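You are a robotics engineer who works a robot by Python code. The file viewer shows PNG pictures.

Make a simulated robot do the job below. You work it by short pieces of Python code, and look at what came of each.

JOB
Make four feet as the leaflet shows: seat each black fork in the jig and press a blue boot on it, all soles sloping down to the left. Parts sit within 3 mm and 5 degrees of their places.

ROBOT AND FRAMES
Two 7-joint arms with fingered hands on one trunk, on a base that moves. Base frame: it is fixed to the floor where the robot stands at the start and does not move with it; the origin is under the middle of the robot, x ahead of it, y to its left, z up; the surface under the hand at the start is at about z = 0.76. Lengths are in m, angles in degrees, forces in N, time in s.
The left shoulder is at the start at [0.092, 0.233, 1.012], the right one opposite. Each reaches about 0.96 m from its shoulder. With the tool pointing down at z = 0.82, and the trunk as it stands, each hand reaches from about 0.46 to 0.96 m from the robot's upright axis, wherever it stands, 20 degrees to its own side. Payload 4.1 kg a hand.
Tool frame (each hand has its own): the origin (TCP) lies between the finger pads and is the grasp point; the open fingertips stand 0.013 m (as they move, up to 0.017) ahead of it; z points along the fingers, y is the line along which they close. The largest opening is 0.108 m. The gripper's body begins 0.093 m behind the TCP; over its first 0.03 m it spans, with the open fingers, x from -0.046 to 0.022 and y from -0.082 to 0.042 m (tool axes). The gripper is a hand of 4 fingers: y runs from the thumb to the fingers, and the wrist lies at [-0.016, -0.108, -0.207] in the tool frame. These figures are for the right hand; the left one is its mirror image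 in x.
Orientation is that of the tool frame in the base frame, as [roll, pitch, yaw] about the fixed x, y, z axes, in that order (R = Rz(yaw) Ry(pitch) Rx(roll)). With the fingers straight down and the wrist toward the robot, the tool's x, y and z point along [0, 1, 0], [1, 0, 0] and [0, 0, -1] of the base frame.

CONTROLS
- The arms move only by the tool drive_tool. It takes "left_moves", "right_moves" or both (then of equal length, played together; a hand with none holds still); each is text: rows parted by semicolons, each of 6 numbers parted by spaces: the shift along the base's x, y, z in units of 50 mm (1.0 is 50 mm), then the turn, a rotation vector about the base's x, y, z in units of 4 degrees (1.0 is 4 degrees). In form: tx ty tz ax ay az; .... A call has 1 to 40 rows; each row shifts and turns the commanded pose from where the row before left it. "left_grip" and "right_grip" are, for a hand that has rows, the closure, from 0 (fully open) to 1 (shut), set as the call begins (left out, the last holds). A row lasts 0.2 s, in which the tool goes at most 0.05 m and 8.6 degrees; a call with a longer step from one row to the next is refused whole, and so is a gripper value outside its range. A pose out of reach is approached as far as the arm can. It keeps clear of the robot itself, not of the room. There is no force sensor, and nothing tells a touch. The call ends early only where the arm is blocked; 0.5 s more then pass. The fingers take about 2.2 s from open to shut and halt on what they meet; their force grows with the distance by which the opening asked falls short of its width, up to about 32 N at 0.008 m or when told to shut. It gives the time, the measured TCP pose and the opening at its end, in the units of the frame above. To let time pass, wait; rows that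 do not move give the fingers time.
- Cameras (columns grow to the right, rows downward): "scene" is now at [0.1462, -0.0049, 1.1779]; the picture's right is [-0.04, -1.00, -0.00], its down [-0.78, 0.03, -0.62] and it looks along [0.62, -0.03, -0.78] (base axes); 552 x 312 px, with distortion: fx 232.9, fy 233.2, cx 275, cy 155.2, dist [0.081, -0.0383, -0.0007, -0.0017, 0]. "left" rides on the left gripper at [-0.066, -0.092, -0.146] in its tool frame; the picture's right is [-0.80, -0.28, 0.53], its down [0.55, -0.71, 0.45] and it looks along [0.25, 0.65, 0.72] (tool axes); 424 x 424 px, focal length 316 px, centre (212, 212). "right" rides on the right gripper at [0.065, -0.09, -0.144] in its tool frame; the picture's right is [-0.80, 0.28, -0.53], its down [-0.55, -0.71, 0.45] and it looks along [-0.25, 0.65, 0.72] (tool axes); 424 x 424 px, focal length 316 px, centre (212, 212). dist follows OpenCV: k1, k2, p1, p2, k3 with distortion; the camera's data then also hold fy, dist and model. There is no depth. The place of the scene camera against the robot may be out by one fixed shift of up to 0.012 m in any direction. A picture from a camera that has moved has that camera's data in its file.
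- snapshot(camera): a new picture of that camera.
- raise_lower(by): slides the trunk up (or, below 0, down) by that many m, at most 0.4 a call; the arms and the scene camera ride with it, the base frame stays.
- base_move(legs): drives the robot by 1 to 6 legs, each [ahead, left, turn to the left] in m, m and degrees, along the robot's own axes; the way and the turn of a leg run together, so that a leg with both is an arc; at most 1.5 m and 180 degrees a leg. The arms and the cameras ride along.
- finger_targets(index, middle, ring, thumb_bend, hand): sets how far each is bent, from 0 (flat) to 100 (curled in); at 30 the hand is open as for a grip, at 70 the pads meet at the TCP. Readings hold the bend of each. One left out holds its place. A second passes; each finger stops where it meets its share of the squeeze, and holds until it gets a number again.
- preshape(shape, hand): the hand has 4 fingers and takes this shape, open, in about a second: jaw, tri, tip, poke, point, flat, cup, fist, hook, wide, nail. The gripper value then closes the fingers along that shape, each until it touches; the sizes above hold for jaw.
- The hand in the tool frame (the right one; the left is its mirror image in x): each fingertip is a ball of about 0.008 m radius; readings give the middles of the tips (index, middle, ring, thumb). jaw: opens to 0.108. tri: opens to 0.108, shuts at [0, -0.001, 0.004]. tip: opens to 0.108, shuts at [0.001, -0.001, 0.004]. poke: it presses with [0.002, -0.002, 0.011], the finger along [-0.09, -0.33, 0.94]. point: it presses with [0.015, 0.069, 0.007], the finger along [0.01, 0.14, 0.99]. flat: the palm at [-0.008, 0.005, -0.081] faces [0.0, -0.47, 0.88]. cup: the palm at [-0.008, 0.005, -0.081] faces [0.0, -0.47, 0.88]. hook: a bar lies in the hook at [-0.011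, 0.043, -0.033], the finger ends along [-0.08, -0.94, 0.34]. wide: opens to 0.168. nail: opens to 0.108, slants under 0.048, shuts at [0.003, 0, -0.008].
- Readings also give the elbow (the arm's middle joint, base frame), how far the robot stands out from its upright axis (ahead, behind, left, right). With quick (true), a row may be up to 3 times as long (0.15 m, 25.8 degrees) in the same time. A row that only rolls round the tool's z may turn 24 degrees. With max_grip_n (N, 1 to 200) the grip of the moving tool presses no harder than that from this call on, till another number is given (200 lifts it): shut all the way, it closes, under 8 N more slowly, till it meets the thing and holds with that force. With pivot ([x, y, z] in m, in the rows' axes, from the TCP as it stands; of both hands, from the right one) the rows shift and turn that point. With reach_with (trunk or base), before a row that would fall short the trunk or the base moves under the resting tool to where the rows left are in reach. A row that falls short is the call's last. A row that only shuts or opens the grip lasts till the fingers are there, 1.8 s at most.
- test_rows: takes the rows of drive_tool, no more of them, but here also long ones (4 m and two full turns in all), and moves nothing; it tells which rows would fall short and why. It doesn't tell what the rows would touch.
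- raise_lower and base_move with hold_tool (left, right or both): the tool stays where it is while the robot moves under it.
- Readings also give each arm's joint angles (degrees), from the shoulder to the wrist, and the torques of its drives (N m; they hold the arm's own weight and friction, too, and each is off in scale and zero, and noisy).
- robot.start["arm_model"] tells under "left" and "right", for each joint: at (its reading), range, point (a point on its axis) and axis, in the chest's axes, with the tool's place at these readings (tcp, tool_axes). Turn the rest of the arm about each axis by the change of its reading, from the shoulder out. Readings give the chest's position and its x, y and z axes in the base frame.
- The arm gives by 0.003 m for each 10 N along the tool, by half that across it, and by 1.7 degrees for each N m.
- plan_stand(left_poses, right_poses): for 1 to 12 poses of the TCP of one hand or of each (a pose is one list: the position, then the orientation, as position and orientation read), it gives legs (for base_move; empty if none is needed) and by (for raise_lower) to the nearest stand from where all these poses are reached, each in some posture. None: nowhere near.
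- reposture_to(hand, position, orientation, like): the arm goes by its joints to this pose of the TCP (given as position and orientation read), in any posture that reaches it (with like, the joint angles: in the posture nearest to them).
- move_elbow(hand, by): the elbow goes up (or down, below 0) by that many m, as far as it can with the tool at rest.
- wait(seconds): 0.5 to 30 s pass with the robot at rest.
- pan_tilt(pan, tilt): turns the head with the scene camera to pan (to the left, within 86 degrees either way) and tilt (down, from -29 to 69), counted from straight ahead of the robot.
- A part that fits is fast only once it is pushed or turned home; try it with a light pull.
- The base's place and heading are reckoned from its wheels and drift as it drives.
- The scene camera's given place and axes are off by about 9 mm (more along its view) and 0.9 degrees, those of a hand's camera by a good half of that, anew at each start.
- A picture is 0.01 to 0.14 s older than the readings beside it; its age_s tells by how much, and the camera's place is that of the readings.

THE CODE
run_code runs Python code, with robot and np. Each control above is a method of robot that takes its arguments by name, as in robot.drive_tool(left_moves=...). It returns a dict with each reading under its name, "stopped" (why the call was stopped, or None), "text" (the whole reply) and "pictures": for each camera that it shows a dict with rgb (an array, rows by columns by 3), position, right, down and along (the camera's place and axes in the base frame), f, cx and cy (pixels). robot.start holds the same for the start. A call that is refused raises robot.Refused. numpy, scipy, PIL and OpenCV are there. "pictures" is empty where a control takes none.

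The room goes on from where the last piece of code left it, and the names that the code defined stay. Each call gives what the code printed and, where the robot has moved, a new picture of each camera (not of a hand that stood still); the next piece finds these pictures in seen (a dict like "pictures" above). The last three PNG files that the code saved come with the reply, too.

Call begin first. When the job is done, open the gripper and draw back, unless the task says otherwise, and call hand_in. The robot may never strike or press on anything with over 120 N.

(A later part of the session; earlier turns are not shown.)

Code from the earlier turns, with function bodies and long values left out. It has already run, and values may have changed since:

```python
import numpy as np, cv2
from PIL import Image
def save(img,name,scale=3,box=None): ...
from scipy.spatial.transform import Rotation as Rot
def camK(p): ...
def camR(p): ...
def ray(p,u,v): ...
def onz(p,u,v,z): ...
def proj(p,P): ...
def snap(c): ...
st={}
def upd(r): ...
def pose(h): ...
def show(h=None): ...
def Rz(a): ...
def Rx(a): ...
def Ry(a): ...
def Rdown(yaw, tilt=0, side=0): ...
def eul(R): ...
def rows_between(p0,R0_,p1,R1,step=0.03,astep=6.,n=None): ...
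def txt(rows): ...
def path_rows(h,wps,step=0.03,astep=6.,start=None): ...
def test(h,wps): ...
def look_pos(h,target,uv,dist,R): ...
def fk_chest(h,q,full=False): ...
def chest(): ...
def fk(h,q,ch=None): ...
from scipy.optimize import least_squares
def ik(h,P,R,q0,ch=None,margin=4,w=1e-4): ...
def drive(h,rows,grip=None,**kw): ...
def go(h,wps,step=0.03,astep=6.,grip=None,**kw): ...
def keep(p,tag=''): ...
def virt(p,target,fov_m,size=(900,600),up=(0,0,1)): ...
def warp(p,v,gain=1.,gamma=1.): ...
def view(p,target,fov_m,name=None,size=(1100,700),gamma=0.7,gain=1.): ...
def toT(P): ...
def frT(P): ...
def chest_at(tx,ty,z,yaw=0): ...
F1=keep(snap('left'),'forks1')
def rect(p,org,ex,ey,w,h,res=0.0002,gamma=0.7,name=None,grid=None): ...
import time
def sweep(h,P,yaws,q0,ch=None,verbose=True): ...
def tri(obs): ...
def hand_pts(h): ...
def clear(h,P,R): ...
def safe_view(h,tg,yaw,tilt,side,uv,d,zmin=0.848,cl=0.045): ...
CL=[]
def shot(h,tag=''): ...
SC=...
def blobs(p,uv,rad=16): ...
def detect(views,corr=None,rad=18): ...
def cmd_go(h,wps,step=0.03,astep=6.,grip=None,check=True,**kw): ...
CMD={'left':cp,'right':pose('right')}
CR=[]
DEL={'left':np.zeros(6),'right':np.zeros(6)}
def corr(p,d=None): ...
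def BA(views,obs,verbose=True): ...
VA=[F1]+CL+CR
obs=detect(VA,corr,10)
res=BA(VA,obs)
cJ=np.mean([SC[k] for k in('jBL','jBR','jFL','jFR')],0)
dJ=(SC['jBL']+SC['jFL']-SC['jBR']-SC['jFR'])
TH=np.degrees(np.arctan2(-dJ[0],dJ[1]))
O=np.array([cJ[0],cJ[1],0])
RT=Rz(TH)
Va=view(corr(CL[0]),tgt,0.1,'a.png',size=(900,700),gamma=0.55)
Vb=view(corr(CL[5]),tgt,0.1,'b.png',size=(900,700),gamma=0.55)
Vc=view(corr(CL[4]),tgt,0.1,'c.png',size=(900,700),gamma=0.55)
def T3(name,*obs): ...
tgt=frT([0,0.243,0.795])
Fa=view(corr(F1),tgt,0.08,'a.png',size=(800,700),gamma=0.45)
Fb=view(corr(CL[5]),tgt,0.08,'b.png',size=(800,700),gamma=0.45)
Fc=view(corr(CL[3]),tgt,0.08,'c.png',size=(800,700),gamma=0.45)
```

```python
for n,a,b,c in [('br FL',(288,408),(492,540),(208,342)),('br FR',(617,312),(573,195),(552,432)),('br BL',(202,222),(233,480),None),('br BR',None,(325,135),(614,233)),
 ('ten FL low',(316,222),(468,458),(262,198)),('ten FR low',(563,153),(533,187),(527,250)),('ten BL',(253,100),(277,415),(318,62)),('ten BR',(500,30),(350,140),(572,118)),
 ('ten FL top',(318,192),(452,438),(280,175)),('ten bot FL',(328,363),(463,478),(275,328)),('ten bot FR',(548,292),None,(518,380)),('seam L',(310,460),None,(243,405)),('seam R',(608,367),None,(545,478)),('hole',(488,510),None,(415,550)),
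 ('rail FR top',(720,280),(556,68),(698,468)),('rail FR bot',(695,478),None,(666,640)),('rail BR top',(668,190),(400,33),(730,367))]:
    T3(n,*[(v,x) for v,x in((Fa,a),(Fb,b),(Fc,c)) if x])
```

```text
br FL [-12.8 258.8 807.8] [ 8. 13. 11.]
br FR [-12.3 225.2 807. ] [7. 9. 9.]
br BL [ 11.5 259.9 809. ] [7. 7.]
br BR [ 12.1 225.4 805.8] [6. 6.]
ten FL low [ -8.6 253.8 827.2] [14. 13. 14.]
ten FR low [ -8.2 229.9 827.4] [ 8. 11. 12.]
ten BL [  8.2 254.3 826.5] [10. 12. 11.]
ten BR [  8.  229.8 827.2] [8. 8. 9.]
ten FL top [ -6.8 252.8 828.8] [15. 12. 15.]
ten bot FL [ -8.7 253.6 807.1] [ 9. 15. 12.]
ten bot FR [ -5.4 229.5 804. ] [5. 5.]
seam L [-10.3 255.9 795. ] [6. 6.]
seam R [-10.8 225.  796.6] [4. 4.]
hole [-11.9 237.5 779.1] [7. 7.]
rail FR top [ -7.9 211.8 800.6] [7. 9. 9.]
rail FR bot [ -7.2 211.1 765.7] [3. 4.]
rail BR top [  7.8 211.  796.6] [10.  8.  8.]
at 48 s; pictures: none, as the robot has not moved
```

```python
from scipy.spatial import ConvexHull
from scipy.ndimage import map_coordinates, gaussian_filter
def box(x0,x1,y0,y1,z0,z1): return np.array([(x,y,z) for x in(x0,x1) for y in(y0,y1) for z in(z0,z1)],float)
def prism(prof,x0,x1): return np.array([(x,y,z) for x in(x0,x1) for y,z in prof],float)
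def topo(V):
    H=ConvexHull(V); E=set()
    for i,s in enumerate(H.simplices):
        for k,j in enumerate(H.neighbors[i]):
            if H.equations[i,:3]@H.equations[j,:3]<np.cos(np.radians(12)):
                e=tuple(sorted(np.delete(s,k))); E.add(e)
    return sorted(E)
G=dict(pw=35.,pl=150.,pz=766.8,tz=760.,bw=7.5,bz=799.,ow=14.8,pitch=70.,y0=0.,yo=22.3,yi=17.,yw=3.7,
       fw=12.3,fl=16.5,fh=8.3,tw=8.5,tl=12.,th=29.8,tc=1.5,hy=-4.7,hz=-20.,hr=9.,ci=8.,
       rx=0.,ry=336.,ra=0.,rw=25.,rl=139.,rrw=7.5,rrl=125.,rz=799.,sw=28.,sl=143.,rsw=18.2,rsl=132.,sz=767.8)
def pocket_y(g,i): return g['y0']+(1.5-i)*g['pitch']
def jig_solids(g):
    S={'jplate':box(-g['pw'],g['pw'],-g['pl'],g['pl'],g['tz'],g['pz'])}
    for i in range(4):
        y=pocket_y(g,i); S['jblk%d'%i]=box(-g['bw'],g['bw'],y-g['yo'],y+g['yo'],g['pz'],g['bz'])
        for s,n in((-1,'f'),(1,'b')):
            a,b=sorted((s*(g['bw']+.5),s*g['ow']))
            S['jw%s%d'%(n,i)]=prism([(y+g['yo'],g['pz']),(y+g['yo'],g['bz']),(y+g['yi'],g['bz']),(y+g['yw'],g['pz'])],a,b)
            S['jp%s%d'%(n,i)]=box(a,b,y-g['yo'],y-g['yi'],g['pz'],g['bz'])
    return S
def place(V,p6):
    return V@Rot.from_rotvec(p6[3:6],degrees=True).as_matrix().T+p6[:3]
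def rack_solids(g):
    p=np.array([g['rx'],g['ry'],0,0,0,g['ra']])
    return {'rplate':place(box(-g['rw'],g['rw'],-g['rl'],g['rl'],g['tz'],g['pz']),p),'rrail':place(box(-g['rrw'],g['rrw'],-g['rrl'],g['rrl'],g['pz'],g['rz']),p)}
def fork_local(g,flip=False):
    c=g['tc']; S={'bridge':box(-g['fw'],g['fw'],-g['fl'],g['fl'],0,g['fh'])}
    S['tenon']=np.vstack([box(-g['tw'],g['tw'],-g['tl'],g['tl'],g['fh'],g['th']-c),[(x*(g['tw']-c),y*(g['tl']-c),g['th']) for x in(-1,1) for y in(-1,1)]])
    prof=[(g['fl'],0),(-g['fl'],0)]+[(g['hy']+g['hr']*np.cos(a),g['hz']+g['hr']*np.sin(a)) for a in np.radians([-172,-145,-115,-85,-55,-30])]
    S['ckf']=prism(prof,-g['fw'],-g['ci']); S['ckb']=prism(prof,g['ci'],g['fw'])
    if flip: S={k:v*[-1,-1,1] for k,v in S.items()}
    return S
def screws(g):
    p=np.array([g['rx'],g['ry'],0,0,0,g['ra']]); D={}
    for n,sx,sy in(('BL',1,1),('FL',-1,1),('BR',1,-1),('FR',-1,-1)):
        D['j'+n]=np.array([sx*g['sw'],sy*g['sl'],g['sz']]); D['r'+n]=place(np.array([[sx*g['rsw'],sy*g['rsl'],g['sz']]]),p)[0]
    return D
# camera in table frame, mm
def camT(p,d=None,e=None):
    q=corr(p,d); C=toT(q['position'])*1000; R=RT.T@camR(q)
    if e is not None:
        # e: error of the reading, about the TCP
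        c=toT(p['tcp'][0])*1000; dR=Rot.from_rotvec(e[3:6],degrees=True).as_matrix(); C=dR@(C-c)+c+e[:3]; R=dR@R
    return C,R
FOC=315.5
def pj(cam,P):
    q=(np.atleast_2d(P)-cam[0])@cam[1]; return q[:,:2]/q[:,2:3]*FOC+211.5
def visible(C,P,hulls):
    D=C-P; L=np.linalg.norm(D,axis=1); D=D/L[:,None]; vis=np.ones(len(P),bool)
    for eq in hulls:
        a=P@eq[:,:3].T+eq[:,3]+0.12; b=D@eq[:,:3].T
        with np.errstate(divide='ignore',invalid='ignore'): t=-a/b
        t0=np.where(b<-1e-9,t,-np.inf).max(1); t1=np.where(b>1e-9,t,np.inf).min(1)
        par=((np.abs(b)<=1e-9)&(a>0)).any(1)
        vis&=~((np.maximum(t0,0)<np.minimum(t1,L))&~par)
    return vis
def polymask(polys):
    m=np.zeros((424,424),np.uint8)
    for pl in polys: cv2.fillPoly(m,[np.array(pl,np.int32)],1)
    return m>0
HL=[(0,140),(75,118),(118,120),(140,145),(182,158),(212,195),(208,212),(170,232),(190,280),(210,322),(238,348),(260,395),(255,418),(225,415),(168,362),(132,366),(118,335),(60,295),(0,370)]
HR=[(424,180),(345,142),(292,140),(275,158),(232,175),(207,205),(215,222),(255,245),(232,285),(213,325),(185,355),(163,400),(170,422),(198,418),(245,368),(288,374),(305,345),(345,308),(424,415)]
MASK={'left':polymask([HL]),'right':polymask([HR])}
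TOPO={}
def samples(cam,S,mask=None,only=None,sp=2.5):
    hulls=[ConvexHull(V).equations for V in S.values()]; out=[]; off=0; PP=[]
    for k,V in S.items():
        if k not in TOPO: TOPO[k]=topo(V)
        if only is None or only(k):
            q=(V-cam[0])@cam[1]
            if q[:,2].min()>20:
                uv=pj(cam,V)
                for a,b in TOPO[k]:
                    L=np.linalg.norm(uv[a]-uv[b])
                    if L<4: continue
                    n=min(int(L/sp),60) ; t=(np.arange(n)+.5)/max(n,1); t=1.2/L+t*(1-2.4/L); d=(uv[b]-uv[a])/L
                    for tt in t: out.append((off+a,off+b,tt,-d[1],d[0]))
        off+=len(V)
    if not out: return np.zeros((0,5)),np.zeros((0,2))
    A=np.array(out); V=np.vstack(list(S.values())); P=V[A[:,0].astype(int)]*(1-A[:,2:3])+V[A[:,1].astype(int)]*A[:,2:3]
    uv=pj(cam,P); ok=(uv>4).all(1)&(uv<419).all(1); A,P,uv=A[ok],P[ok],uv[ok]
    ok=visible(cam[0],P,hulls)
    if mask is not None: ok&=~mask[uv[:,1].round().astype(int),uv[:,0].round().astype(int)]
    return A[ok],uv[ok]
def match(p,A,uv,rng=3.,thr=2.5):
    if '_g' not in p: p['_g']=gaussian_filter(255*(p['rgb']/255.)**0.8,(0.5,0.5,0))
    s=np.arange(-rng-1,rng+1.01,0.25); n=A[:,3:5]; t=np.c_[n[:,1],-n[:,0]]; prof=0
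    for w in(-1.2,0,1.2):
        X=uv[:,None,:]+s[None,:,None]*n[:,None,:]+w*t[:,None,:]
        prof=prof+np.stack([map_coordinates(p['_g'][...,c],[X[...,1],X[...,0]],order=1,mode='nearest') for c in range(3)],-1)/3
    g=np.linalg.norm(prof[:,4:]-prof[:,:-4],axis=-1)/np.sqrt(3); s2=s[2:-2]
    pk=(g[:,1:-1]>=g[:,:-2])&(g[:,1:-1]>=g[:,2:]); sc=np.where(pk,g[:,1:-1]*np.exp(-0.5*(s2[1:-1]/(rng*0.7))**2),0); i=sc.argmax(1)+1; r=np.arange(len(A))
    gm=g[r,i]; ok=(gm>thr)&(sc.max(1)>0)
    idx=np.clip(i[:,None]+np.arange(-3,4),0,g.shape[1]-1); ww=np.clip(g[r[:,None],idx]-0.7*gm[:,None],0,None)+1e-9; off=(ww*s2[idx]).sum(1)/ww.sum(1)
    return A[ok],(uv+off[:,None]*n)[ok],np.clip(gm[ok]/12,0.25,1)
def overlay(p,cam,S,center,fov,name=None,size=(900,700),gamma=0.55,only=None,mask=None,pts=None):
    pc=dict(rgb=p['rgb'],position=cam[0],right=cam[1][:,0],down=cam[1][:,1],along=cam[1][:,2],f=FOC,cx=211.5,cy=211.5)
    v=virt(pc,center,fov,size); im=warp(pc,v,1,gamma).copy()
    if S:
        A,uv=samples(cam,S,mask,only,sp=1.5); V=np.vstack(list(S.values()))
        P=V[A[:,0].astype(int)]*(1-A[:,2:3])+V[A[:,1].astype(int)]*A[:,2:3]
        if len(P):
            for x in proj(v,P): cv2.circle(im,(int(round(x[0])),int(round(x[1]))),1,(255,40,40),-1)
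    if pts is not None:
        for x in proj(v,np.array(pts)): cv2.drawMarker(im,(int(round(x[0])),int(round(x[1]))),(255,255,0),cv2.MARKER_CROSS,14,1)
    if name: Image.fromarray(im).save(name)
    v['rgb']=im; return v
FLIP=[False,True,True,False]
FP=[np.array([0,y,799.,0,0,0]) for y in(432,368,304,242)]
def scene(g,FPs):
    S=jig_solids(g); S.update(rack_solids(g))
    for i,fp in enumerate(FPs):
        for k,V in fork_local(g,FLIP[i]).items(): S['f%d%s'%(i,k)]=place(V,fp)
    return S
S=scene(G,FP)
overlay(F1,camT(F1),S,[0,330,790],260,'a.png',size=(1400,600))
overlay(CL[11],camT(CL[11]),S,[0,380,790],220,'b.png',size=(1400,600))
overlay(CL[5],camT(CL[5]),S,[0,60,790],200,'c.png',size=(900,900));
```

```text
at 48 s; pictures: a.png, b.png, c.png
```

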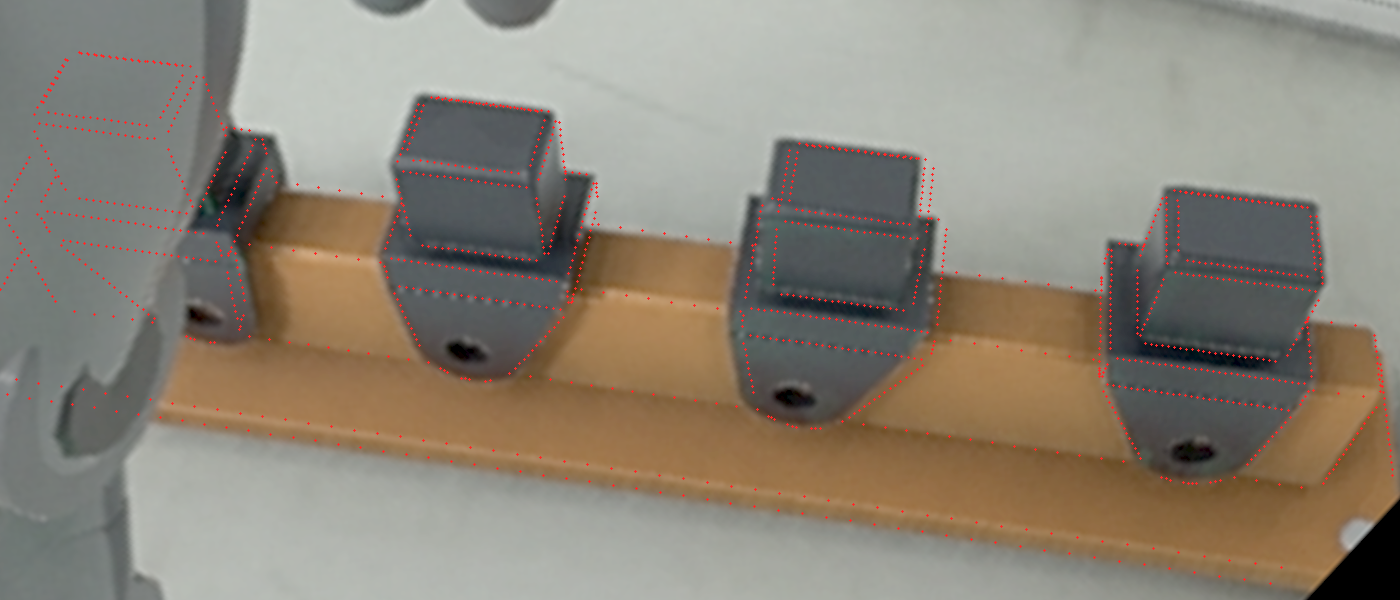

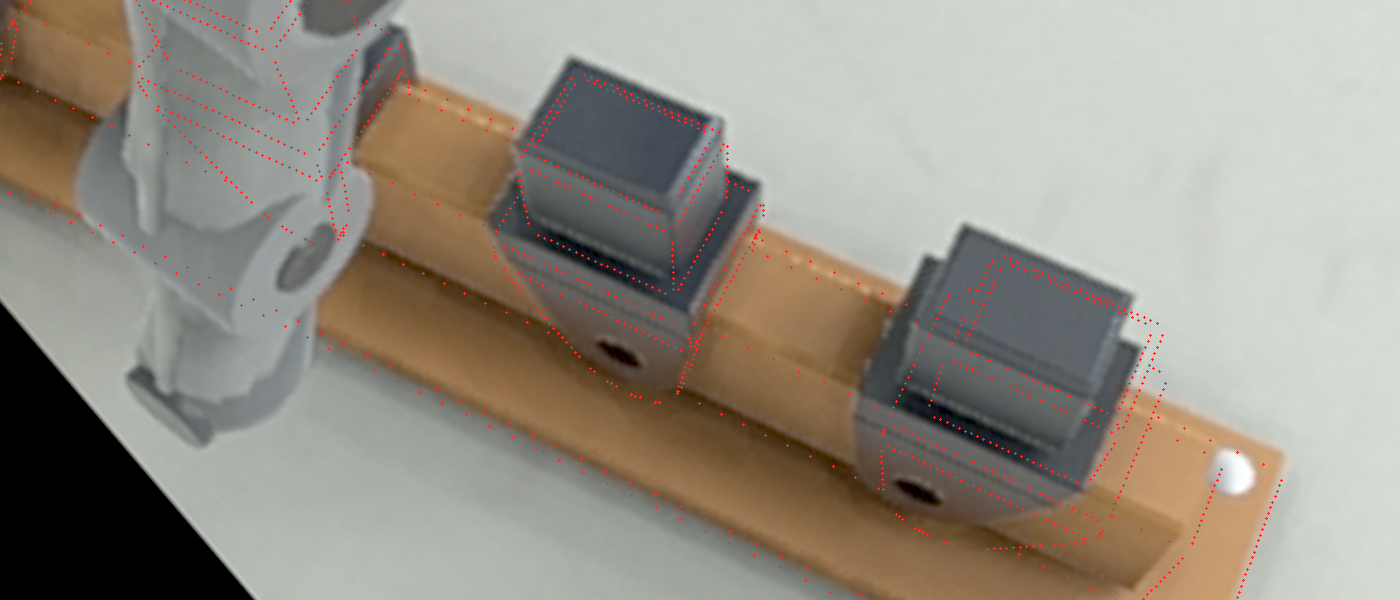

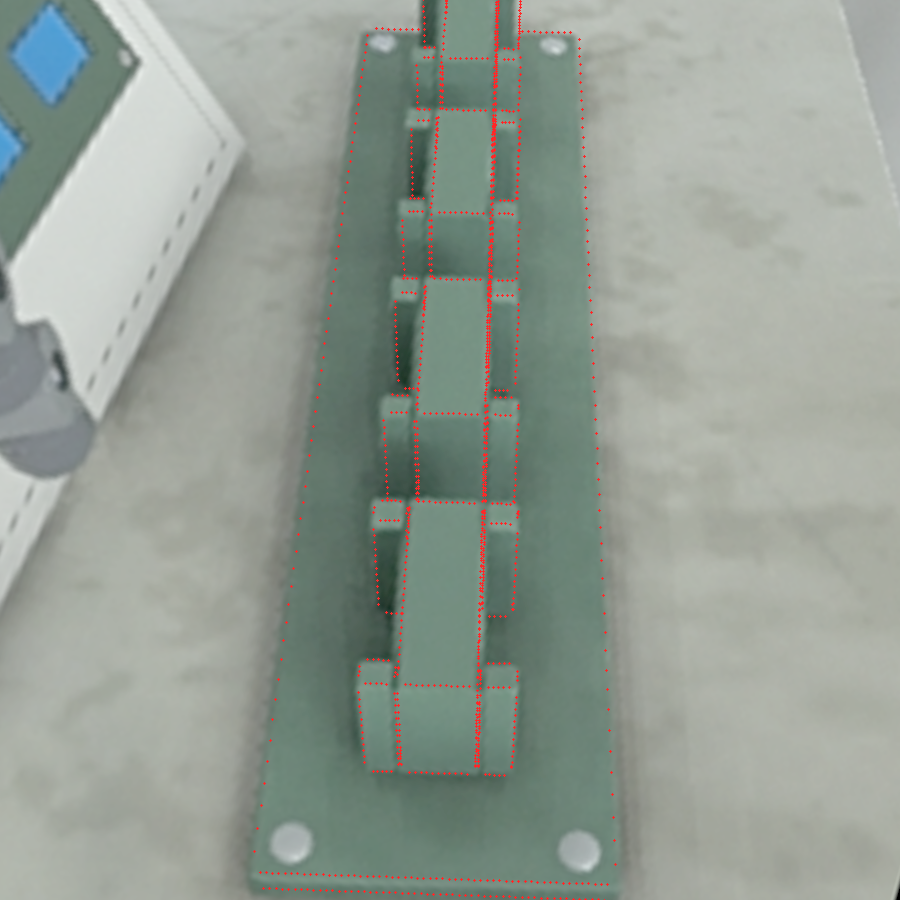

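```python
from scipy.sparse import lil_matrix
FP=[np.array([-2,427.,799.,0,0,0.4]),np.array([-1.3,368.,799.,0,0,0.4]),np.array([-1,306.,799.,0,0,0.4]),np.array([-.5,242.,799.,0,0,0.4])]
G['rx']=-1.2;G['ra']=0.4
GK=[k for k in G if k not in('ci','tz')]
VE=[np.zeros(6) for _ in VA]; W6=np.zeros(6)
def camW(cam,w):
    c=np.array([0,0,780.]); dR=Rot.from_rotvec(w[3:],degrees=True).as_matrix(); return dR@(cam[0]-c)+c+w[:3],dR@cam[1]
def gfit(views,VE,rng,sobs):
    global G,FP,W6
    S=scene(G,FP); M=[]
    for p,e in zip(views,VE):
        cam=camW(camT(p,None,e),W6); A,uv=samples(cam,S,MASK[p['hand']]); M.append(match(p,A,uv,rng) if len(A) else None)
    nG=len(GK); nv=len(views)
    x0=np.r_[[G[k] for k in GK],np.concatenate(FP),DEL['left']*[1e3,1e3,1e3,57.3,57.3,57.3],DEL['right']*[1e3,1e3,1e3,57.3,57.3,57.3],W6,np.concatenate(VE)]
    def unpack(x):
        g=dict(G); g.update(zip(GK,x[:nG])); fp=list(x[nG:nG+24].reshape(4,6)); o=nG+24
        d={'left':x[o:o+6]/[1e3,1e3,1e3,57.3,57.3,57.3],'right':x[o+6:o+12]/[1e3,1e3,1e3,57.3,57.3,57.3]}
        return g,fp,d,x[o+12:o+18],x[o+18:].reshape(-1,6)
    def rv(i,V,sc,d,w,e):
        p=views[i]; cam=camW(camT(p,d[p['hand']],e),w); r=[]
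        if M[i] is not None:
            A,m,wt=M[i]; P=V[A[:,0].astype(int)]*(1-A[:,2:3])+V[A[:,1].astype(int)]*A[:,2:3]
            r.append(((pj(cam,P)-m)*A[:,3:5]).sum(1)*wt*0.7)
        for o in sobs:
            if o[0]==i: r.append((pj(cam,sc[o[1]])[0]-o[2])*2)
        return np.concatenate(r)
    def f(x):
        g,fp,d,w,ve=unpack(x); V=np.vstack(list(scene(g,fp).values())); sc=screws(g)
        r=[rv(i,V,sc,d,w,ve[i]) for i in range(nv)]
        return r
    sig=np.r_[np.full(nG,2.),np.tile([2,5,1,1,1,1.5],4),np.tile([3.5,3.5,3.5,.4,.4,.4],2),[5,5,5,.2,.2,2],np.tile([.6,.6,.6,.15,.15,.15],nv)]
    mu=x0.copy(); mu[nG+24:]=0
    x=x0.copy()
    for it in range(3):
        rl=f(x); r=np.concatenate(rl); offs=np.r_[0,np.cumsum([len(a) for a in rl])]; J=np.zeros((len(r),len(x))); ns=nG+42
        for k in range(ns):
            xx=x.copy(); xx[k]+=0.01; J[:,k]=(np.concatenate(f(xx))-r)/0.01
        for k in range(6):
            xx=x.copy(); xx[ns+k::6]+=0.01; dr=(np.concatenate(f(xx))-r)/0.01
            for i in range(nv): J[offs[i]:offs[i+1],ns+6*i+k]=dr[offs[i]:offs[i+1]]
        w=1/(1+(r/0.4)**2)
        H=J.T@(J*w[:,None])+np.diag(1/sig**2); x=x-np.linalg.solve(H,J.T@(w*r)+(x-mu)/sig**2)
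    G,FP,d,W6,ve=unpack(x); DEL.update(d); sd=np.sqrt(np.diag(np.linalg.inv(H)))
    print('n',len(r),'med',np.median(np.abs(r)),'L',x[nG+24:nG+30],'R',x[nG+30:nG+36],'W',W6)
    return list(ve),sd
DEL['right']=np.zeros(6)
t0=time.time()
for rng in(5,4,3,2,1.5):
    VE,sd=gfit(VA,VE,rng,obs)
print(time.time()-t0)
print({k:round(v,2) for k,v in G.items()}); print(np.array(FP)); print(np.round(np.array(VE),2)); print(sd[len(GK)+24:len(GK)+42])
```

```text
n 14791 med 0.3536300938999278 L [ 0.6422  2.3271 -2.1574  0.282   0.3007  0.203 ] R [-0.657  -1.6356 -1.3826 -0.1828  0.1422  0.1408] W [-0.4117 -0.0713 -0.3049 -0.0705  0.1562 -0.1963]
n 14792 med 0.22127524847998792 L [ 1.163   2.6103 -1.5651  0.2998  0.2738  0.2223] R [-0.5409 -3.4211 -3.0631 -0.4051  0.1506  0.059 ] W [-0.3999  0.2572  0.026  -0.0429  0.2171 -0.2092]
n 14700 med 0.1771529755290293 L [ 1.3075  2.7624 -1.2806  0.312   0.2856  0.2518] R [ 0.1818 -5.1582 -4.4856 -0.6698  0.0249 -0.0773] W [-0.2701  0.4     0.4871 -0.0228  0.2115 -0.1745]
n 14504 med 0.15429596464146877 L [ 1.3861  2.7946 -1.2038  0.3163  0.277   0.2626] R [ 0.5261 -5.4883 -5.2943 -0.6663 -0.005  -0.1581] W [-0.2448  0.4426  0.5857 -0.0093  0.2101 -0.1698]
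n 14260 med 0.14542102119419753 L [ 1.489   2.7778 -1.1558  0.309   0.2549  0.2602] R [ 0.3705 -5.3461 -5.734  -0.5922  0.0722 -0.1903] W [-0.2853  0.488   0.5347  0.0029  0.2132 -0.1797]
19.069411993026733
{'pw': np.float64(35.29), 'pl': np.float64(151.83), 'pz': np.float64(766.52), 'tz': 760.0, 'bw': np.float64(8.47), 'bz': np.float64(797.4), 'ow': np.float64(14.62), 'pitch': np.float64(69.36), 'y0': np.float64(0.99), 'yo': np.float64(22.8), 'yi': np.float64(16.46), 'yw': np.float64(3.82), 'fw': np.float64(12.0), 'fl': np.float64(16.63), 'fh': np.float64(7.77), 'tw': np.float64(8.39), 'tl': np.float64(12.26), 'th': np.float64(27.93), 'tc': np.float64(0.02), 'hy': np.float64(-4.46), 'hz': np.float64(-19.53), 'hr': np.float64(9.89), 'ci': 8.0, 'rx': np.float64(-0.04), 'ry': np.float64(335.39), 'ra': np.float64(0.03), 'rw': np.float64(25.6), 'rl': np.float64(138.8), 'rrw': np.float64(7.18), 'rrl': np.float64(123.99), 'rz': np.float64(798.41), 'sw': np.float64(27.79), 'sl': np.float64(143.97), 'rsw': np.float64(18.26), 'rsl': np.float64(130.93), 'sz': np.float64(767.05)}
[[  0.1237 427.037  799.5945   0.1497   0.4797   0.0365]
 [  0.1899 367.4422 799.5943   0.3608   0.5175   0.0533]
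 [  0.2017 305.6293 799.4839  -0.1581   0.4878  -0.3731]
 [  0.1483 242.0636 799.3784   0.1137   0.5618   0.0039]]
[[ 0.06 -0.88 -0.05 -0.06 -0.03 -0.04]
 [ 0.73 -0.17 -0.66  0.03 -0.01 -0.04]
 [-1.27  0.42  0.16  0.03  0.1   0.06]
 [-1.08  1.19 -0.43  0.15  0.02  0.06]
 [ 0.39  0.49  0.92 -0.17 -0.13  0.1 ]
 [ 0.12  0.03  0.18  0.16  0.11  0.08]
 [ 0.5  -1.24 -0.67  0.03 -0.01 -0.15]
 [ 0.41 -0.6  -0.04 -0.02 -0.08  0.12]
 [-1.93  0.74  0.12 -0.05  0.24 -0.03]
 [ 0.38 -0.36 -0.16 -0.07  0.01 -0.02]
 [ 0.19  1.63 -0.14  0.15  0.01 -0.14]
 [-0.13 -0.48  0.66 -0.    0.02 -0.02]
 [ 0.7  -0.29 -0.12 -0.04 -0.05 -0.03]
 [ 0.41  0.65  0.57  0.08 -0.06  0.05]
 [ 0.85  0.55  0.76  0.09 -0.07  0.03]
 [-0.08 -0.53 -0.08 -0.06  0.03 -0.08]
 [-0.47 -0.31  0.02 -0.02  0.03  0.01]
 [ 0.22 -0.83 -1.03 -0.21 -0.02 -0.04]]
[0.7298 0.6315 0.9482 0.0838 0.0797 0.0827 1.2454 1.1217 1.127  0.1826 0.2236 0.137  0.3961 0.407  1.2906 0.069  0.0938 0.0964]
at 48 s; pictures: none, as the robot has not moved
```

```python
S=scene(G,FP)
overlay(F1,camW(camT(F1,None,VE[0]),W6),S,[0,300,790],170,'a.png',size=(1400,700))
ims=[]
for p in (CL[4],CR[4]):
    h=p['hand']; cam=camT(p); P,R=p['tcp']; tips=toT(np.array(st[h+'_fingertips'])@R.T+P)*1000
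    for c in (tips[:3].mean(0),tips[3]):
        v=overlay(p,cam,None,c,70,size=(500,500),gamma=0.7); im=v['rgb']
        for t in tips:
            uv=proj(v,t)[0]; rr=8*v['f']/np.linalg.norm(t-cam[0]); cv2.circle(im,(int(uv[0]),int(uv[1])),int(rr),(255,0,0),1)
        ims.append(im)
Image.fromarray(np.vstack([np.hstack(ims[:2]),np.hstack(ims[2:])])).save('b.png')
```

```text
at 48 s; pictures: a.png, b.png
```

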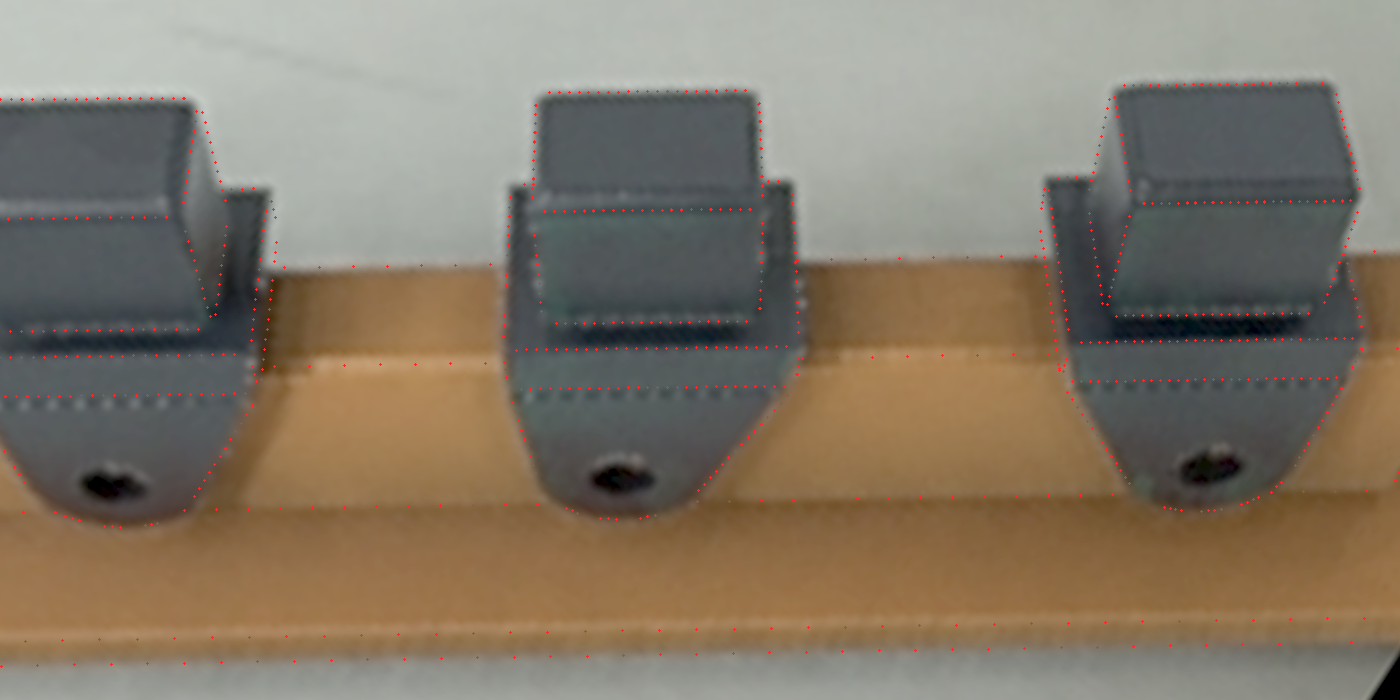

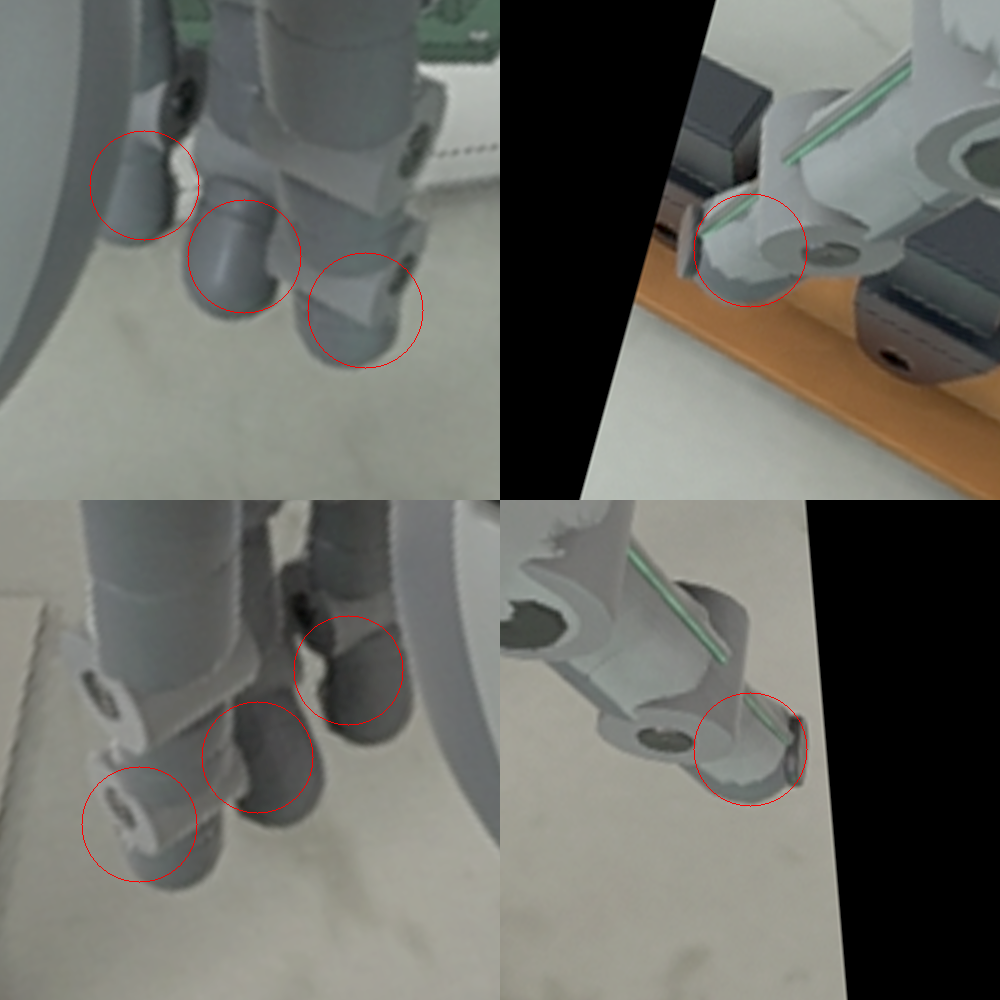

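```python
# fold the world offset into the table frame
O=O-RT@(W6[:3]/1000*[1,1,0]); TH=TH-W6[5]; RT=Rz(TH); EX,EY=RT[:,0],RT[:,1]; W6[[0,1,5]]=0
def grip(h,g,n=1,**kw):
    return upd(robot.drive_tool(**{h+'_moves':'; '.join(['0 0 0 0 0 0']*n),h+'_grip':g},**kw))
upd(robot.preshape(shape='tri',hand='left')); print(st['left_width'],st['left_bend'],st['left_fingertips'])
for g in(0.4,0.6,0.7,0.85):
    grip('left',g); print(g,st['left_width'],st['left_bend'],st['left_fingertips'])
p=shot('left','closed'); save(p['rgb'],'a.png',2)
```

```text
0.1053 [30.0, 30.0, 94.0, 31.0] [[-0.0101, 0.0616, 0.0036], [0.0105, 0.0612, 0.0034], [0.0274, -0.0068, -0.0576], [0.0077, -0.061, 0.002]]
0.4 0.0645 [46.0, 46.0, 95.0, 46.0] [[-0.009, 0.0391, 0.0055], [0.0095, 0.0407, 0.0046], [0.0276, -0.0075, -0.0598], [0.0042, -0.0401, 0.0023]]
0.6 0.0426 [54.0, 55.0, 95.0, 54.0] [[-0.0096, 0.0294, 0.0039], [0.0088, 0.0292, 0.0034], [0.0265, -0.0083, -0.0591], [0.0021, -0.0289, 0.0029]]
0.7 0.0306 [58.0, 58.0, 95.0, 59.0] [[-0.0092, 0.0241, 0.0038], [0.0089, 0.0235, 0.004], [0.0263, -0.0061, -0.0589], [0.0019, -0.0231, 0.003]]
0.85 0.0145 [64.0, 64.0, 95.0, 65.0] [[-0.0087, 0.0151, 0.0045], [0.0087, 0.0147, 0.0028], [0.0266, -0.0082, -0.0601], [0.0003, -0.0153, 0.0028]]
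at 55 s; pictures: scene, left, a.png
```

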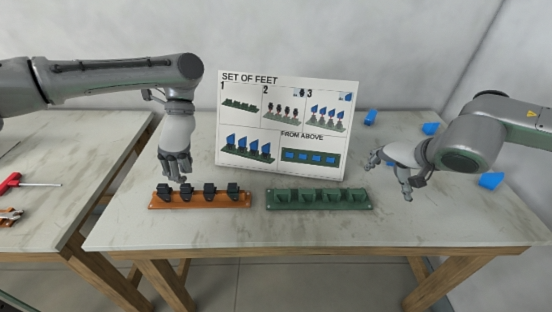

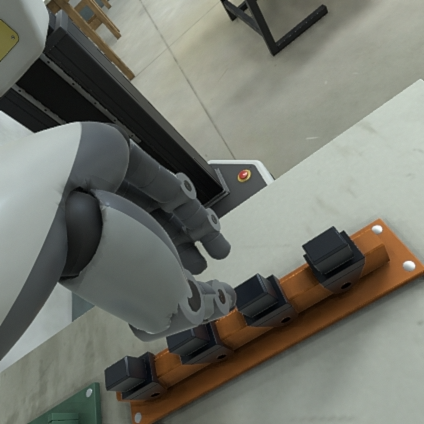

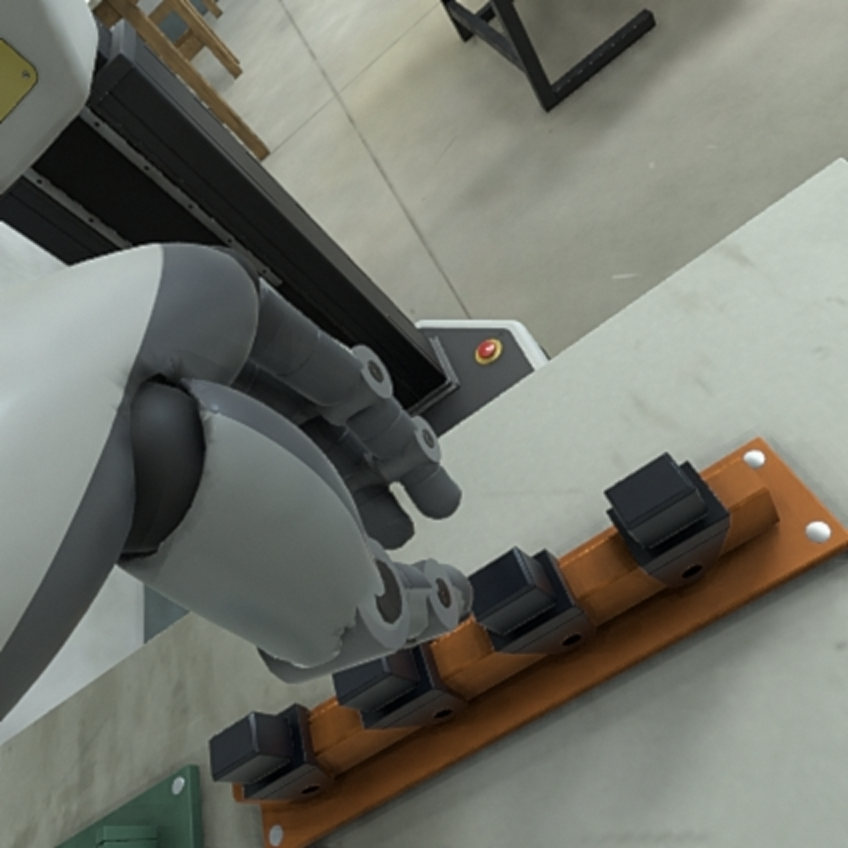

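```python
def tipsT(p,tips):
    P,R=p['tcp']; return toT(np.array(tips)@R.T+P)*1000
def camE(p,e=None): return camW(camT(p,None,e),W6)
def tcpE(p,e):
    c=toT(p['tcp'][0])*1000; dR=Rot.from_rotvec(e[3:6],degrees=True).as_matrix()
    return camW((c+e[:3],dR@RT.T@p['tcp'][1]),W6)
def jfit(views,masks,build,x0,sig,rngs=(4,3,2,1.5),only=None,es=None,esig=(.8,.8,.8,.15,.15,.15),mu=None,verbose=True):
    """joint fit of free object parameters x and the reading errors of the views; build(x,es)->solids"""
    nv=len(views); nx=len(x0); z=np.r_[x0,np.zeros(6*nv) if es is None else np.concatenate(es)]; mu=np.r_[x0 if mu is None else mu,np.zeros(6*nv)]; sg=np.r_[sig,np.tile(esig,nv)]
    for rng in rngs:
        es=z[nx:].reshape(-1,6); S=build(z[:nx],es); M=[]
        for p,m,e in zip(views,masks,es):
            A,uv=samples(camE(p,e),S,m,only,sp=2.); M.append(match(p,A,uv,rng))
        def f(z):
            es=z[nx:].reshape(-1,6); V=np.vstack(list(build(z[:nx],es).values())); r=[]
            for p,(A,m,wt),e in zip(views,M,es):
                P=V[A[:,0].astype(int)]*(1-A[:,2:3])+V[A[:,1].astype(int)]*A[:,2:3]
                r.append(((pj(camE(p,e),P)-m)*A[:,3:5]).sum(1)*wt*0.7)
            return np.concatenate(r)
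        for it in range(3):
            r=f(z); J=np.array([(f(z+0.01*np.eye(len(z))[k])-r)/0.01 for k in range(len(z))]).T
            w=1/(1+(r/(0.15*rng+0.15))**2); H=J.T@(J*w[:,None])+np.diag(1/sg**2); z=z-np.linalg.solve(H,J.T@(w*r)+(z-mu)/sg**2)
    sd=np.sqrt(np.diag(np.linalg.inv(H)))
    if verbose: print('fit n',len(r),'med %.2f'%np.median(np.abs(r)),'x',np.round(z[:nx],2),'sd',np.round(sd[:nx],2),'\n  e',np.round(z[nx:].reshape(-1,6),2))
    return z[:nx],list(z[nx:].reshape(-1,6)),sd
tipsC=[[-0.0087,0.015,0.0035],[0.0087,0.015,0.0035],[0.0005,-0.015,0.003]]
cam=camT(p); tp=tipsT(p,tipsC); v=overlay(p,cam,None,tp.mean(0),80,size=(800,800),gamma=0.7); im=v['rgb']
for t in tp:
    uv=proj(v,t)[0]; cv2.circle(im,(int(uv[0]),int(uv[1])),int(8*v['f']/np.linalg.norm(t-cam[0])),(255,0,0),1)
Image.fromarray(im).save('a.png')
HLc=[(0,140),(75,118),(118,120),(140,140),(195,170),(222,210),(236,250),(222,266),(208,272),(235,280),(242,305),(215,322),(175,340),(135,346),(122,320),(60,295),(0,370)]
MLc=polymask([HLc])
x,es,sd=jfit([p],[MLc],lambda x,es:scene(G,FP),np.zeros(0),np.zeros(0))
c,Rr=tcpE(p,es[0]); print(c,c-toT(CMD['left'][0])*1000)
```

```text
fit n 1411 med 0.09 x [] sd [] 
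  e [[ 0.33 -1.07 -0.13 -0.05  0.    0.03]]
[  1.3612 364.9897 875.5146] [2.2462 1.625  0.5146]
at 55 s; pictures: a.png
```

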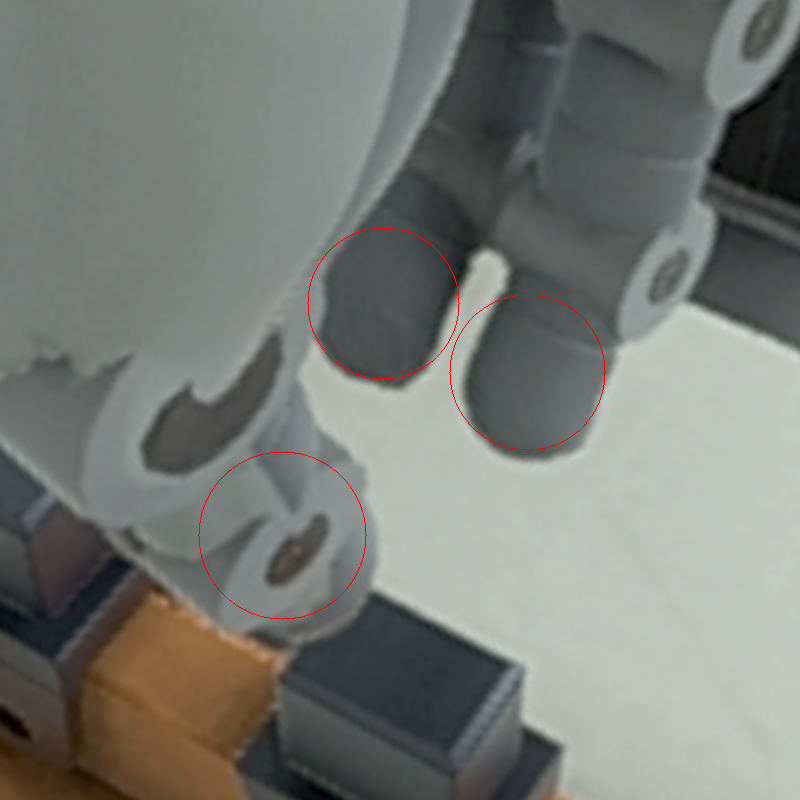

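```python
def Tm(x,y,z): return frT(np.array([x,y,z])/1000.)
def sync(h,p,e,rot=True):
    c,Rr=tcpE(p,e); d=c-toT(CMD[h][0])*1000; Rn=RT@Rr
    print('sync',np.round(d,2),np.round(Rot.from_matrix(Rn@CMD[h][1].T).as_rotvec(degrees=True)@RT,2))
    CMD[h]=(Tm(*c),Rn if rot else CMD[h][1])
sync('left',p,es[0])
grip('left',0.56)
RREV=Rdown(TH-179.99); RFW=Rdown(TH)
cmd_go('left',[(Tm(FP[1][0],FP[1][1],848),RREV)],step=0.015)
p=shot('left','hover')
HLh=[(0,140),(75,118),(118,120),(140,140),(195,165),(222,200),(232,240),(220,252),(195,262),(215,290),(238,310),(244,345),(215,352),(175,350),(130,355),(118,325),(60,295),(0,370)]
MLh=polymask([HLh])
x,es,sd=jfit([p],[MLh],lambda x,es:scene(G,FP),np.zeros(0),np.zeros(0))
sync('left',p,es[0])
overlay(p,camE(p,es[0]),scene(G,FP),[0,380,810],140,'a.png',mask=MLh);
```

```text
sync [2.25 1.62 0.51] [0.16 0.61 0.22]
left T [  0.3 366.4 846.7] err [ 0.1 -1.  -1.3] [ 0.2  -0.   -0.34] w 0.0446
fit n 1288 med 0.09 x [] sd [] 
  e [[-0.09 -0.82 -0.58  0.02 -0.    0.02]]
sync [ 0.3  -1.83 -1.33] [ 0.22  0.21 -0.33]
at 57 s; pictures: scene, left, a.png
```

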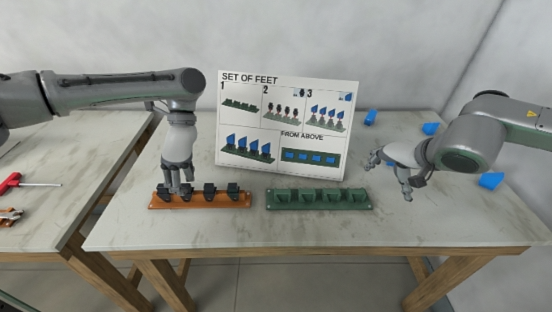

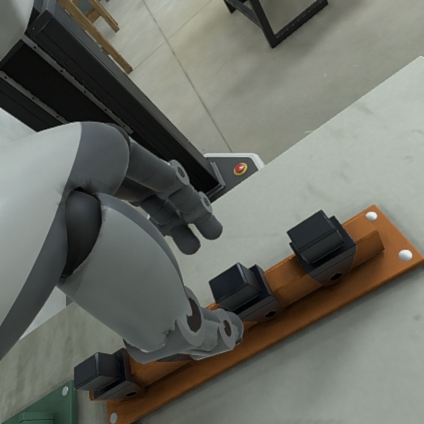

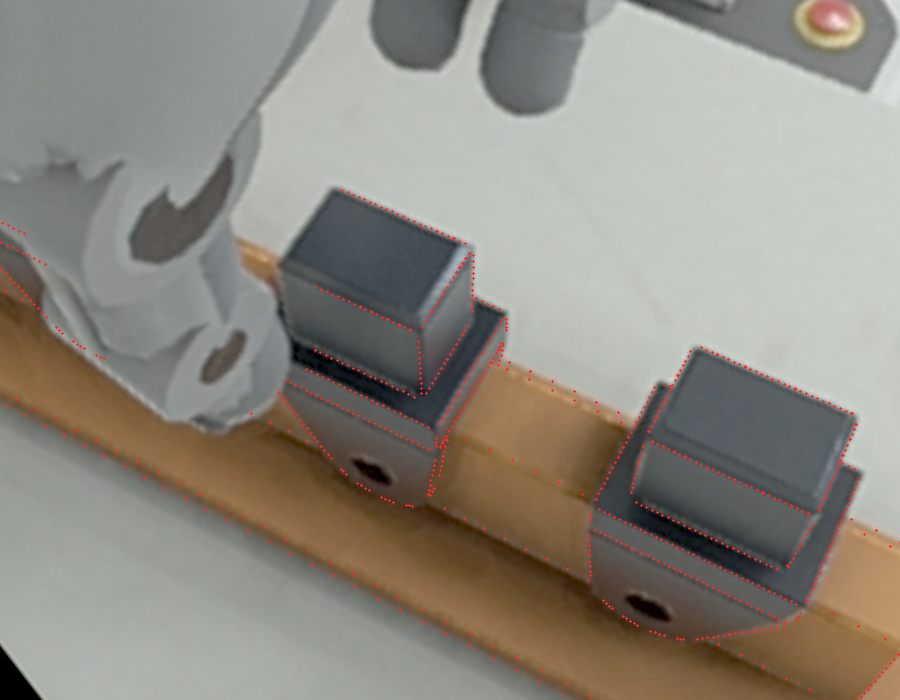

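```python
cmd_go('left',[(Tm(FP[1][0],FP[1][1],820),RREV)],step=0.008)
p=shot('left','pregrasp')
x,es,sd=jfit([p],[MLh],lambda x,es:scene(G,FP),np.zeros(0),np.zeros(0))
print(tcpE(p,es[0])[0],FP[1])
overlay(p,camE(p,es[0]),scene(G,FP),[0,380,810],120,'a.png',mask=MLh);
```

```text
left T [ -2.7 367.3 821.4] err [-2.9 -0.2  1.4] [-0.2  -0.5   0.16] w 0.0445
fit n 1307 med 0.13 x [] sd [] 
  e [[-0.5  -0.45  0.31 -0.02  0.    0.06]]
[ -3.0044 366.8171 822.2793] [  0.1899 367.4422 799.5943   0.3608   0.5175   0.0533]
at 58 s; pictures: scene, left, a.png
```

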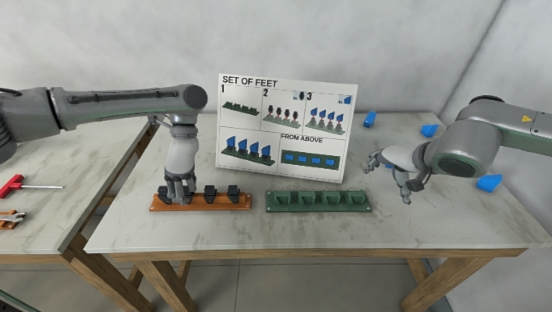

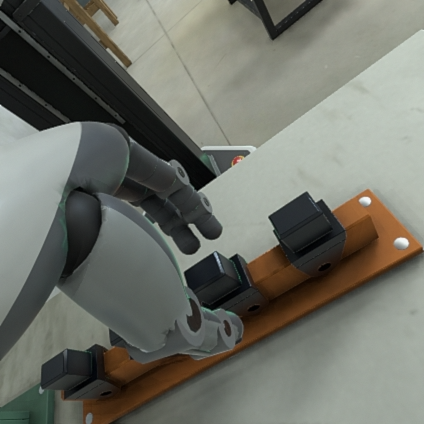

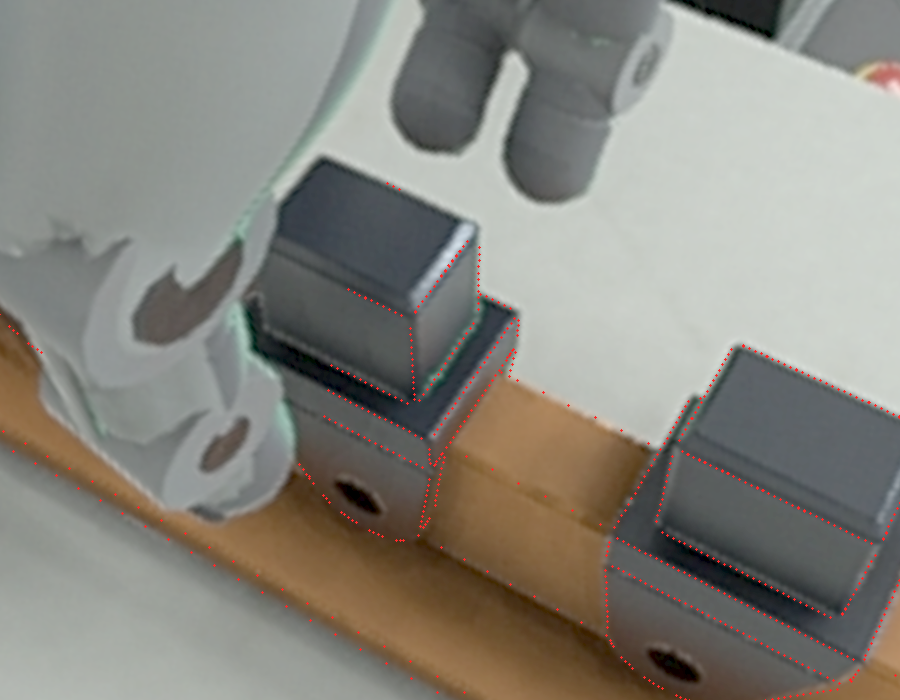

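```python
show()
upd(robot.wait(seconds=1.0)); show('left'); print(toT(pose('left')[0])*1000)
drive('left',[np.zeros(6)]*3); print(toT(pose('left')[0])*1000)
def loc(h,mask,build=None,tag='',rngs=(4,3,2,1.5),only=None):
    p=shot(h,tag); b=build or (lambda x,es:scene(G,FP))
    x,es,sd=jfit([p],[mask],b,np.zeros(0),np.zeros(0),rngs=rngs,only=only,verbose=False); p['e']=es[0]
    c,Rr=tcpE(p,es[0]); print(h,'seen at',np.round(c,1),'vs cmd',np.round(c-toT(CMD[h][0])*1000,1),np.round(Rot.from_matrix(RT@Rr@CMD[h][1].T).as_rotvec(degrees=True)@RT,2),'e',np.round(es[0],1))
    return p
p=loc('left',MLh)
```

```text
left [0.345, 0.3039, 0.8214] [-179.5, -0.2, -79.6] w 0.0445 q [77.1, 50.2, -80.0, 89.1, 119.0, -99.7, -125.1] elb [0.1634, 0.4732, 1.1332]
right [0.428, -0.2237, 0.8552] [-179.9, 10.1, 124.3] w 0.1077 q [58.7, 80.7, -64.0, 114.6, -118.8, 51.1, -149.9] elb [0.1653, -0.5473, 1.1471]
base [-0.1881, -0.021, 9.2] chest [-0.1814, -0.019, 1.1265] out [0.745, 0.289, 0.505, 0.655] t 58.3
left [0.345, 0.3043, 0.8217] [-179.5, -0.2, -79.6] w 0.0445 q [77.1, 50.2, -80.0, 89.1, 119.0, -99.7, -125.2] elb [0.1634, 0.4732, 1.1332]
base [-0.1881, -0.021, 9.2] chest [-0.1814, -0.019, 1.1265] out [0.745, 0.289, 0.506, 0.655] t 59.3
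[ -2.5907 367.6671 821.7   ]
[ -2.5907 367.6671 821.7   ]
left seen at [ -3.1 367.1 822.8] vs cmd [-3.3 -0.3  2.8] [-0.21 -0.31  0.21] e [-0.7 -0.5  0.5 -0.  -0.   0.1]
at 60 s; pictures: scene
```

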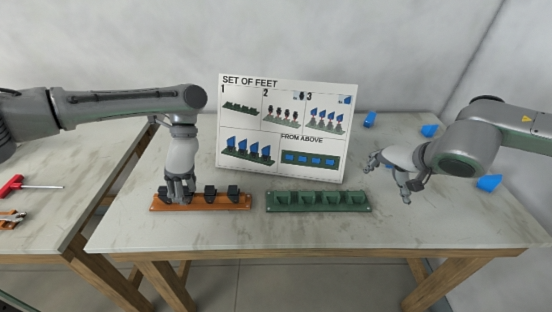

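```python
def nudge(h,d,rv=(0,0,0),n=2,**kw):
    d=RT@np.array(d,float)/1000; rv=RT@np.array(rv,float)
    r=drive(h,[np.r_[d/n/0.05,rv/n/4]]*n,**kw)
    CMD[h]=(CMD[h][0]+d,Rot.from_rotvec(rv,degrees=True).as_matrix()@CMD[h][1]); return r
nudge('left',[3.1,0.3,-2.3]); print(toT(pose('left')[0])*1000, st['left_joint angles'],st['chest position'])
p=loc('left',MLh)
```

```text
[  1.28   369.4072 818.9   ] [76.9, 49.7, -80.0, 88.0, 118.7, -99.9, -125.8] [-0.1813, -0.019, 1.1265]
left seen at [  0.4 368.4 820.5] vs cmd [-2.9  0.7  2.8] [-0.21 -0.26  0.18] e [-1.1 -1.   1.  -0.   0.   0. ]
at 61 s; pictures: scene, left
```

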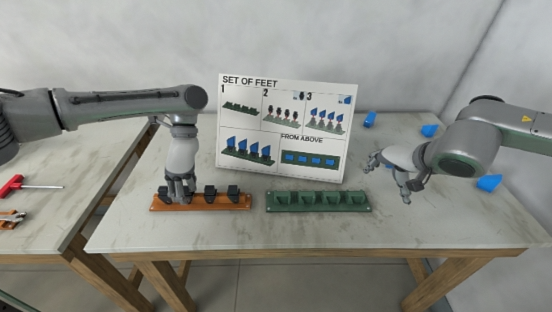

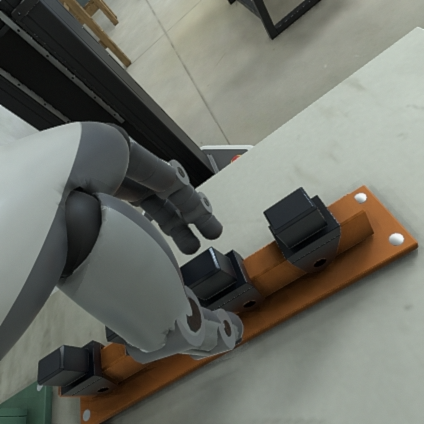

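```python
nudge('left',[0,-0.8,-0.3]); p=loc('left',MLh); sync('left',p,p['e'])
grip('left',1.0,n=1,max_grip_n=25); print(st['left_width'],st['left_bend'],st['left_fingertips'])
upd(robot.wait(seconds=0.5)); print(st['left_width'],st['left_bend'],st['left_fingertips'])
p=loc('left',MLc)
overlay(p,camE(p,p['e']),scene(G,FP),[0,372,810],100,'a.png',mask=MLc);
```

```text
left seen at [  0.5 368.1 819.8] vs cmd [-2.8  1.2  2.4] [-0.22 -0.31  0.15] e [ 0.1 -0.6  1.  -0.  -0.  -0. ]
sync [-2.78  1.2   2.39] [-0.22 -0.31  0.15]
0.0134 [65.0, 64.0, 97.0, 65.0] [[-0.0092, 0.0142, 0.0041], [0.0092, 0.0136, 0.0038], [0.0268, -0.0073, -0.0628], [-0.0003, -0.0156, 0.0029]]
0.0134 [65.0, 64.0, 98.0, 65.0] [[-0.0086, 0.0132, 0.0044], [0.0105, 0.0151, 0.0043], [0.0272, -0.0077, -0.0649], [-0.0005, -0.0137, 0.0031]]
left seen at [  1.4 368.6 819.9] vs cmd [0.8 0.4 0.1] [-0.    0.37  0.05] e [ 0.7 -0.9  0.6 -0.   0.   0.1]
at 64 s; pictures: scene, left, a.png
```

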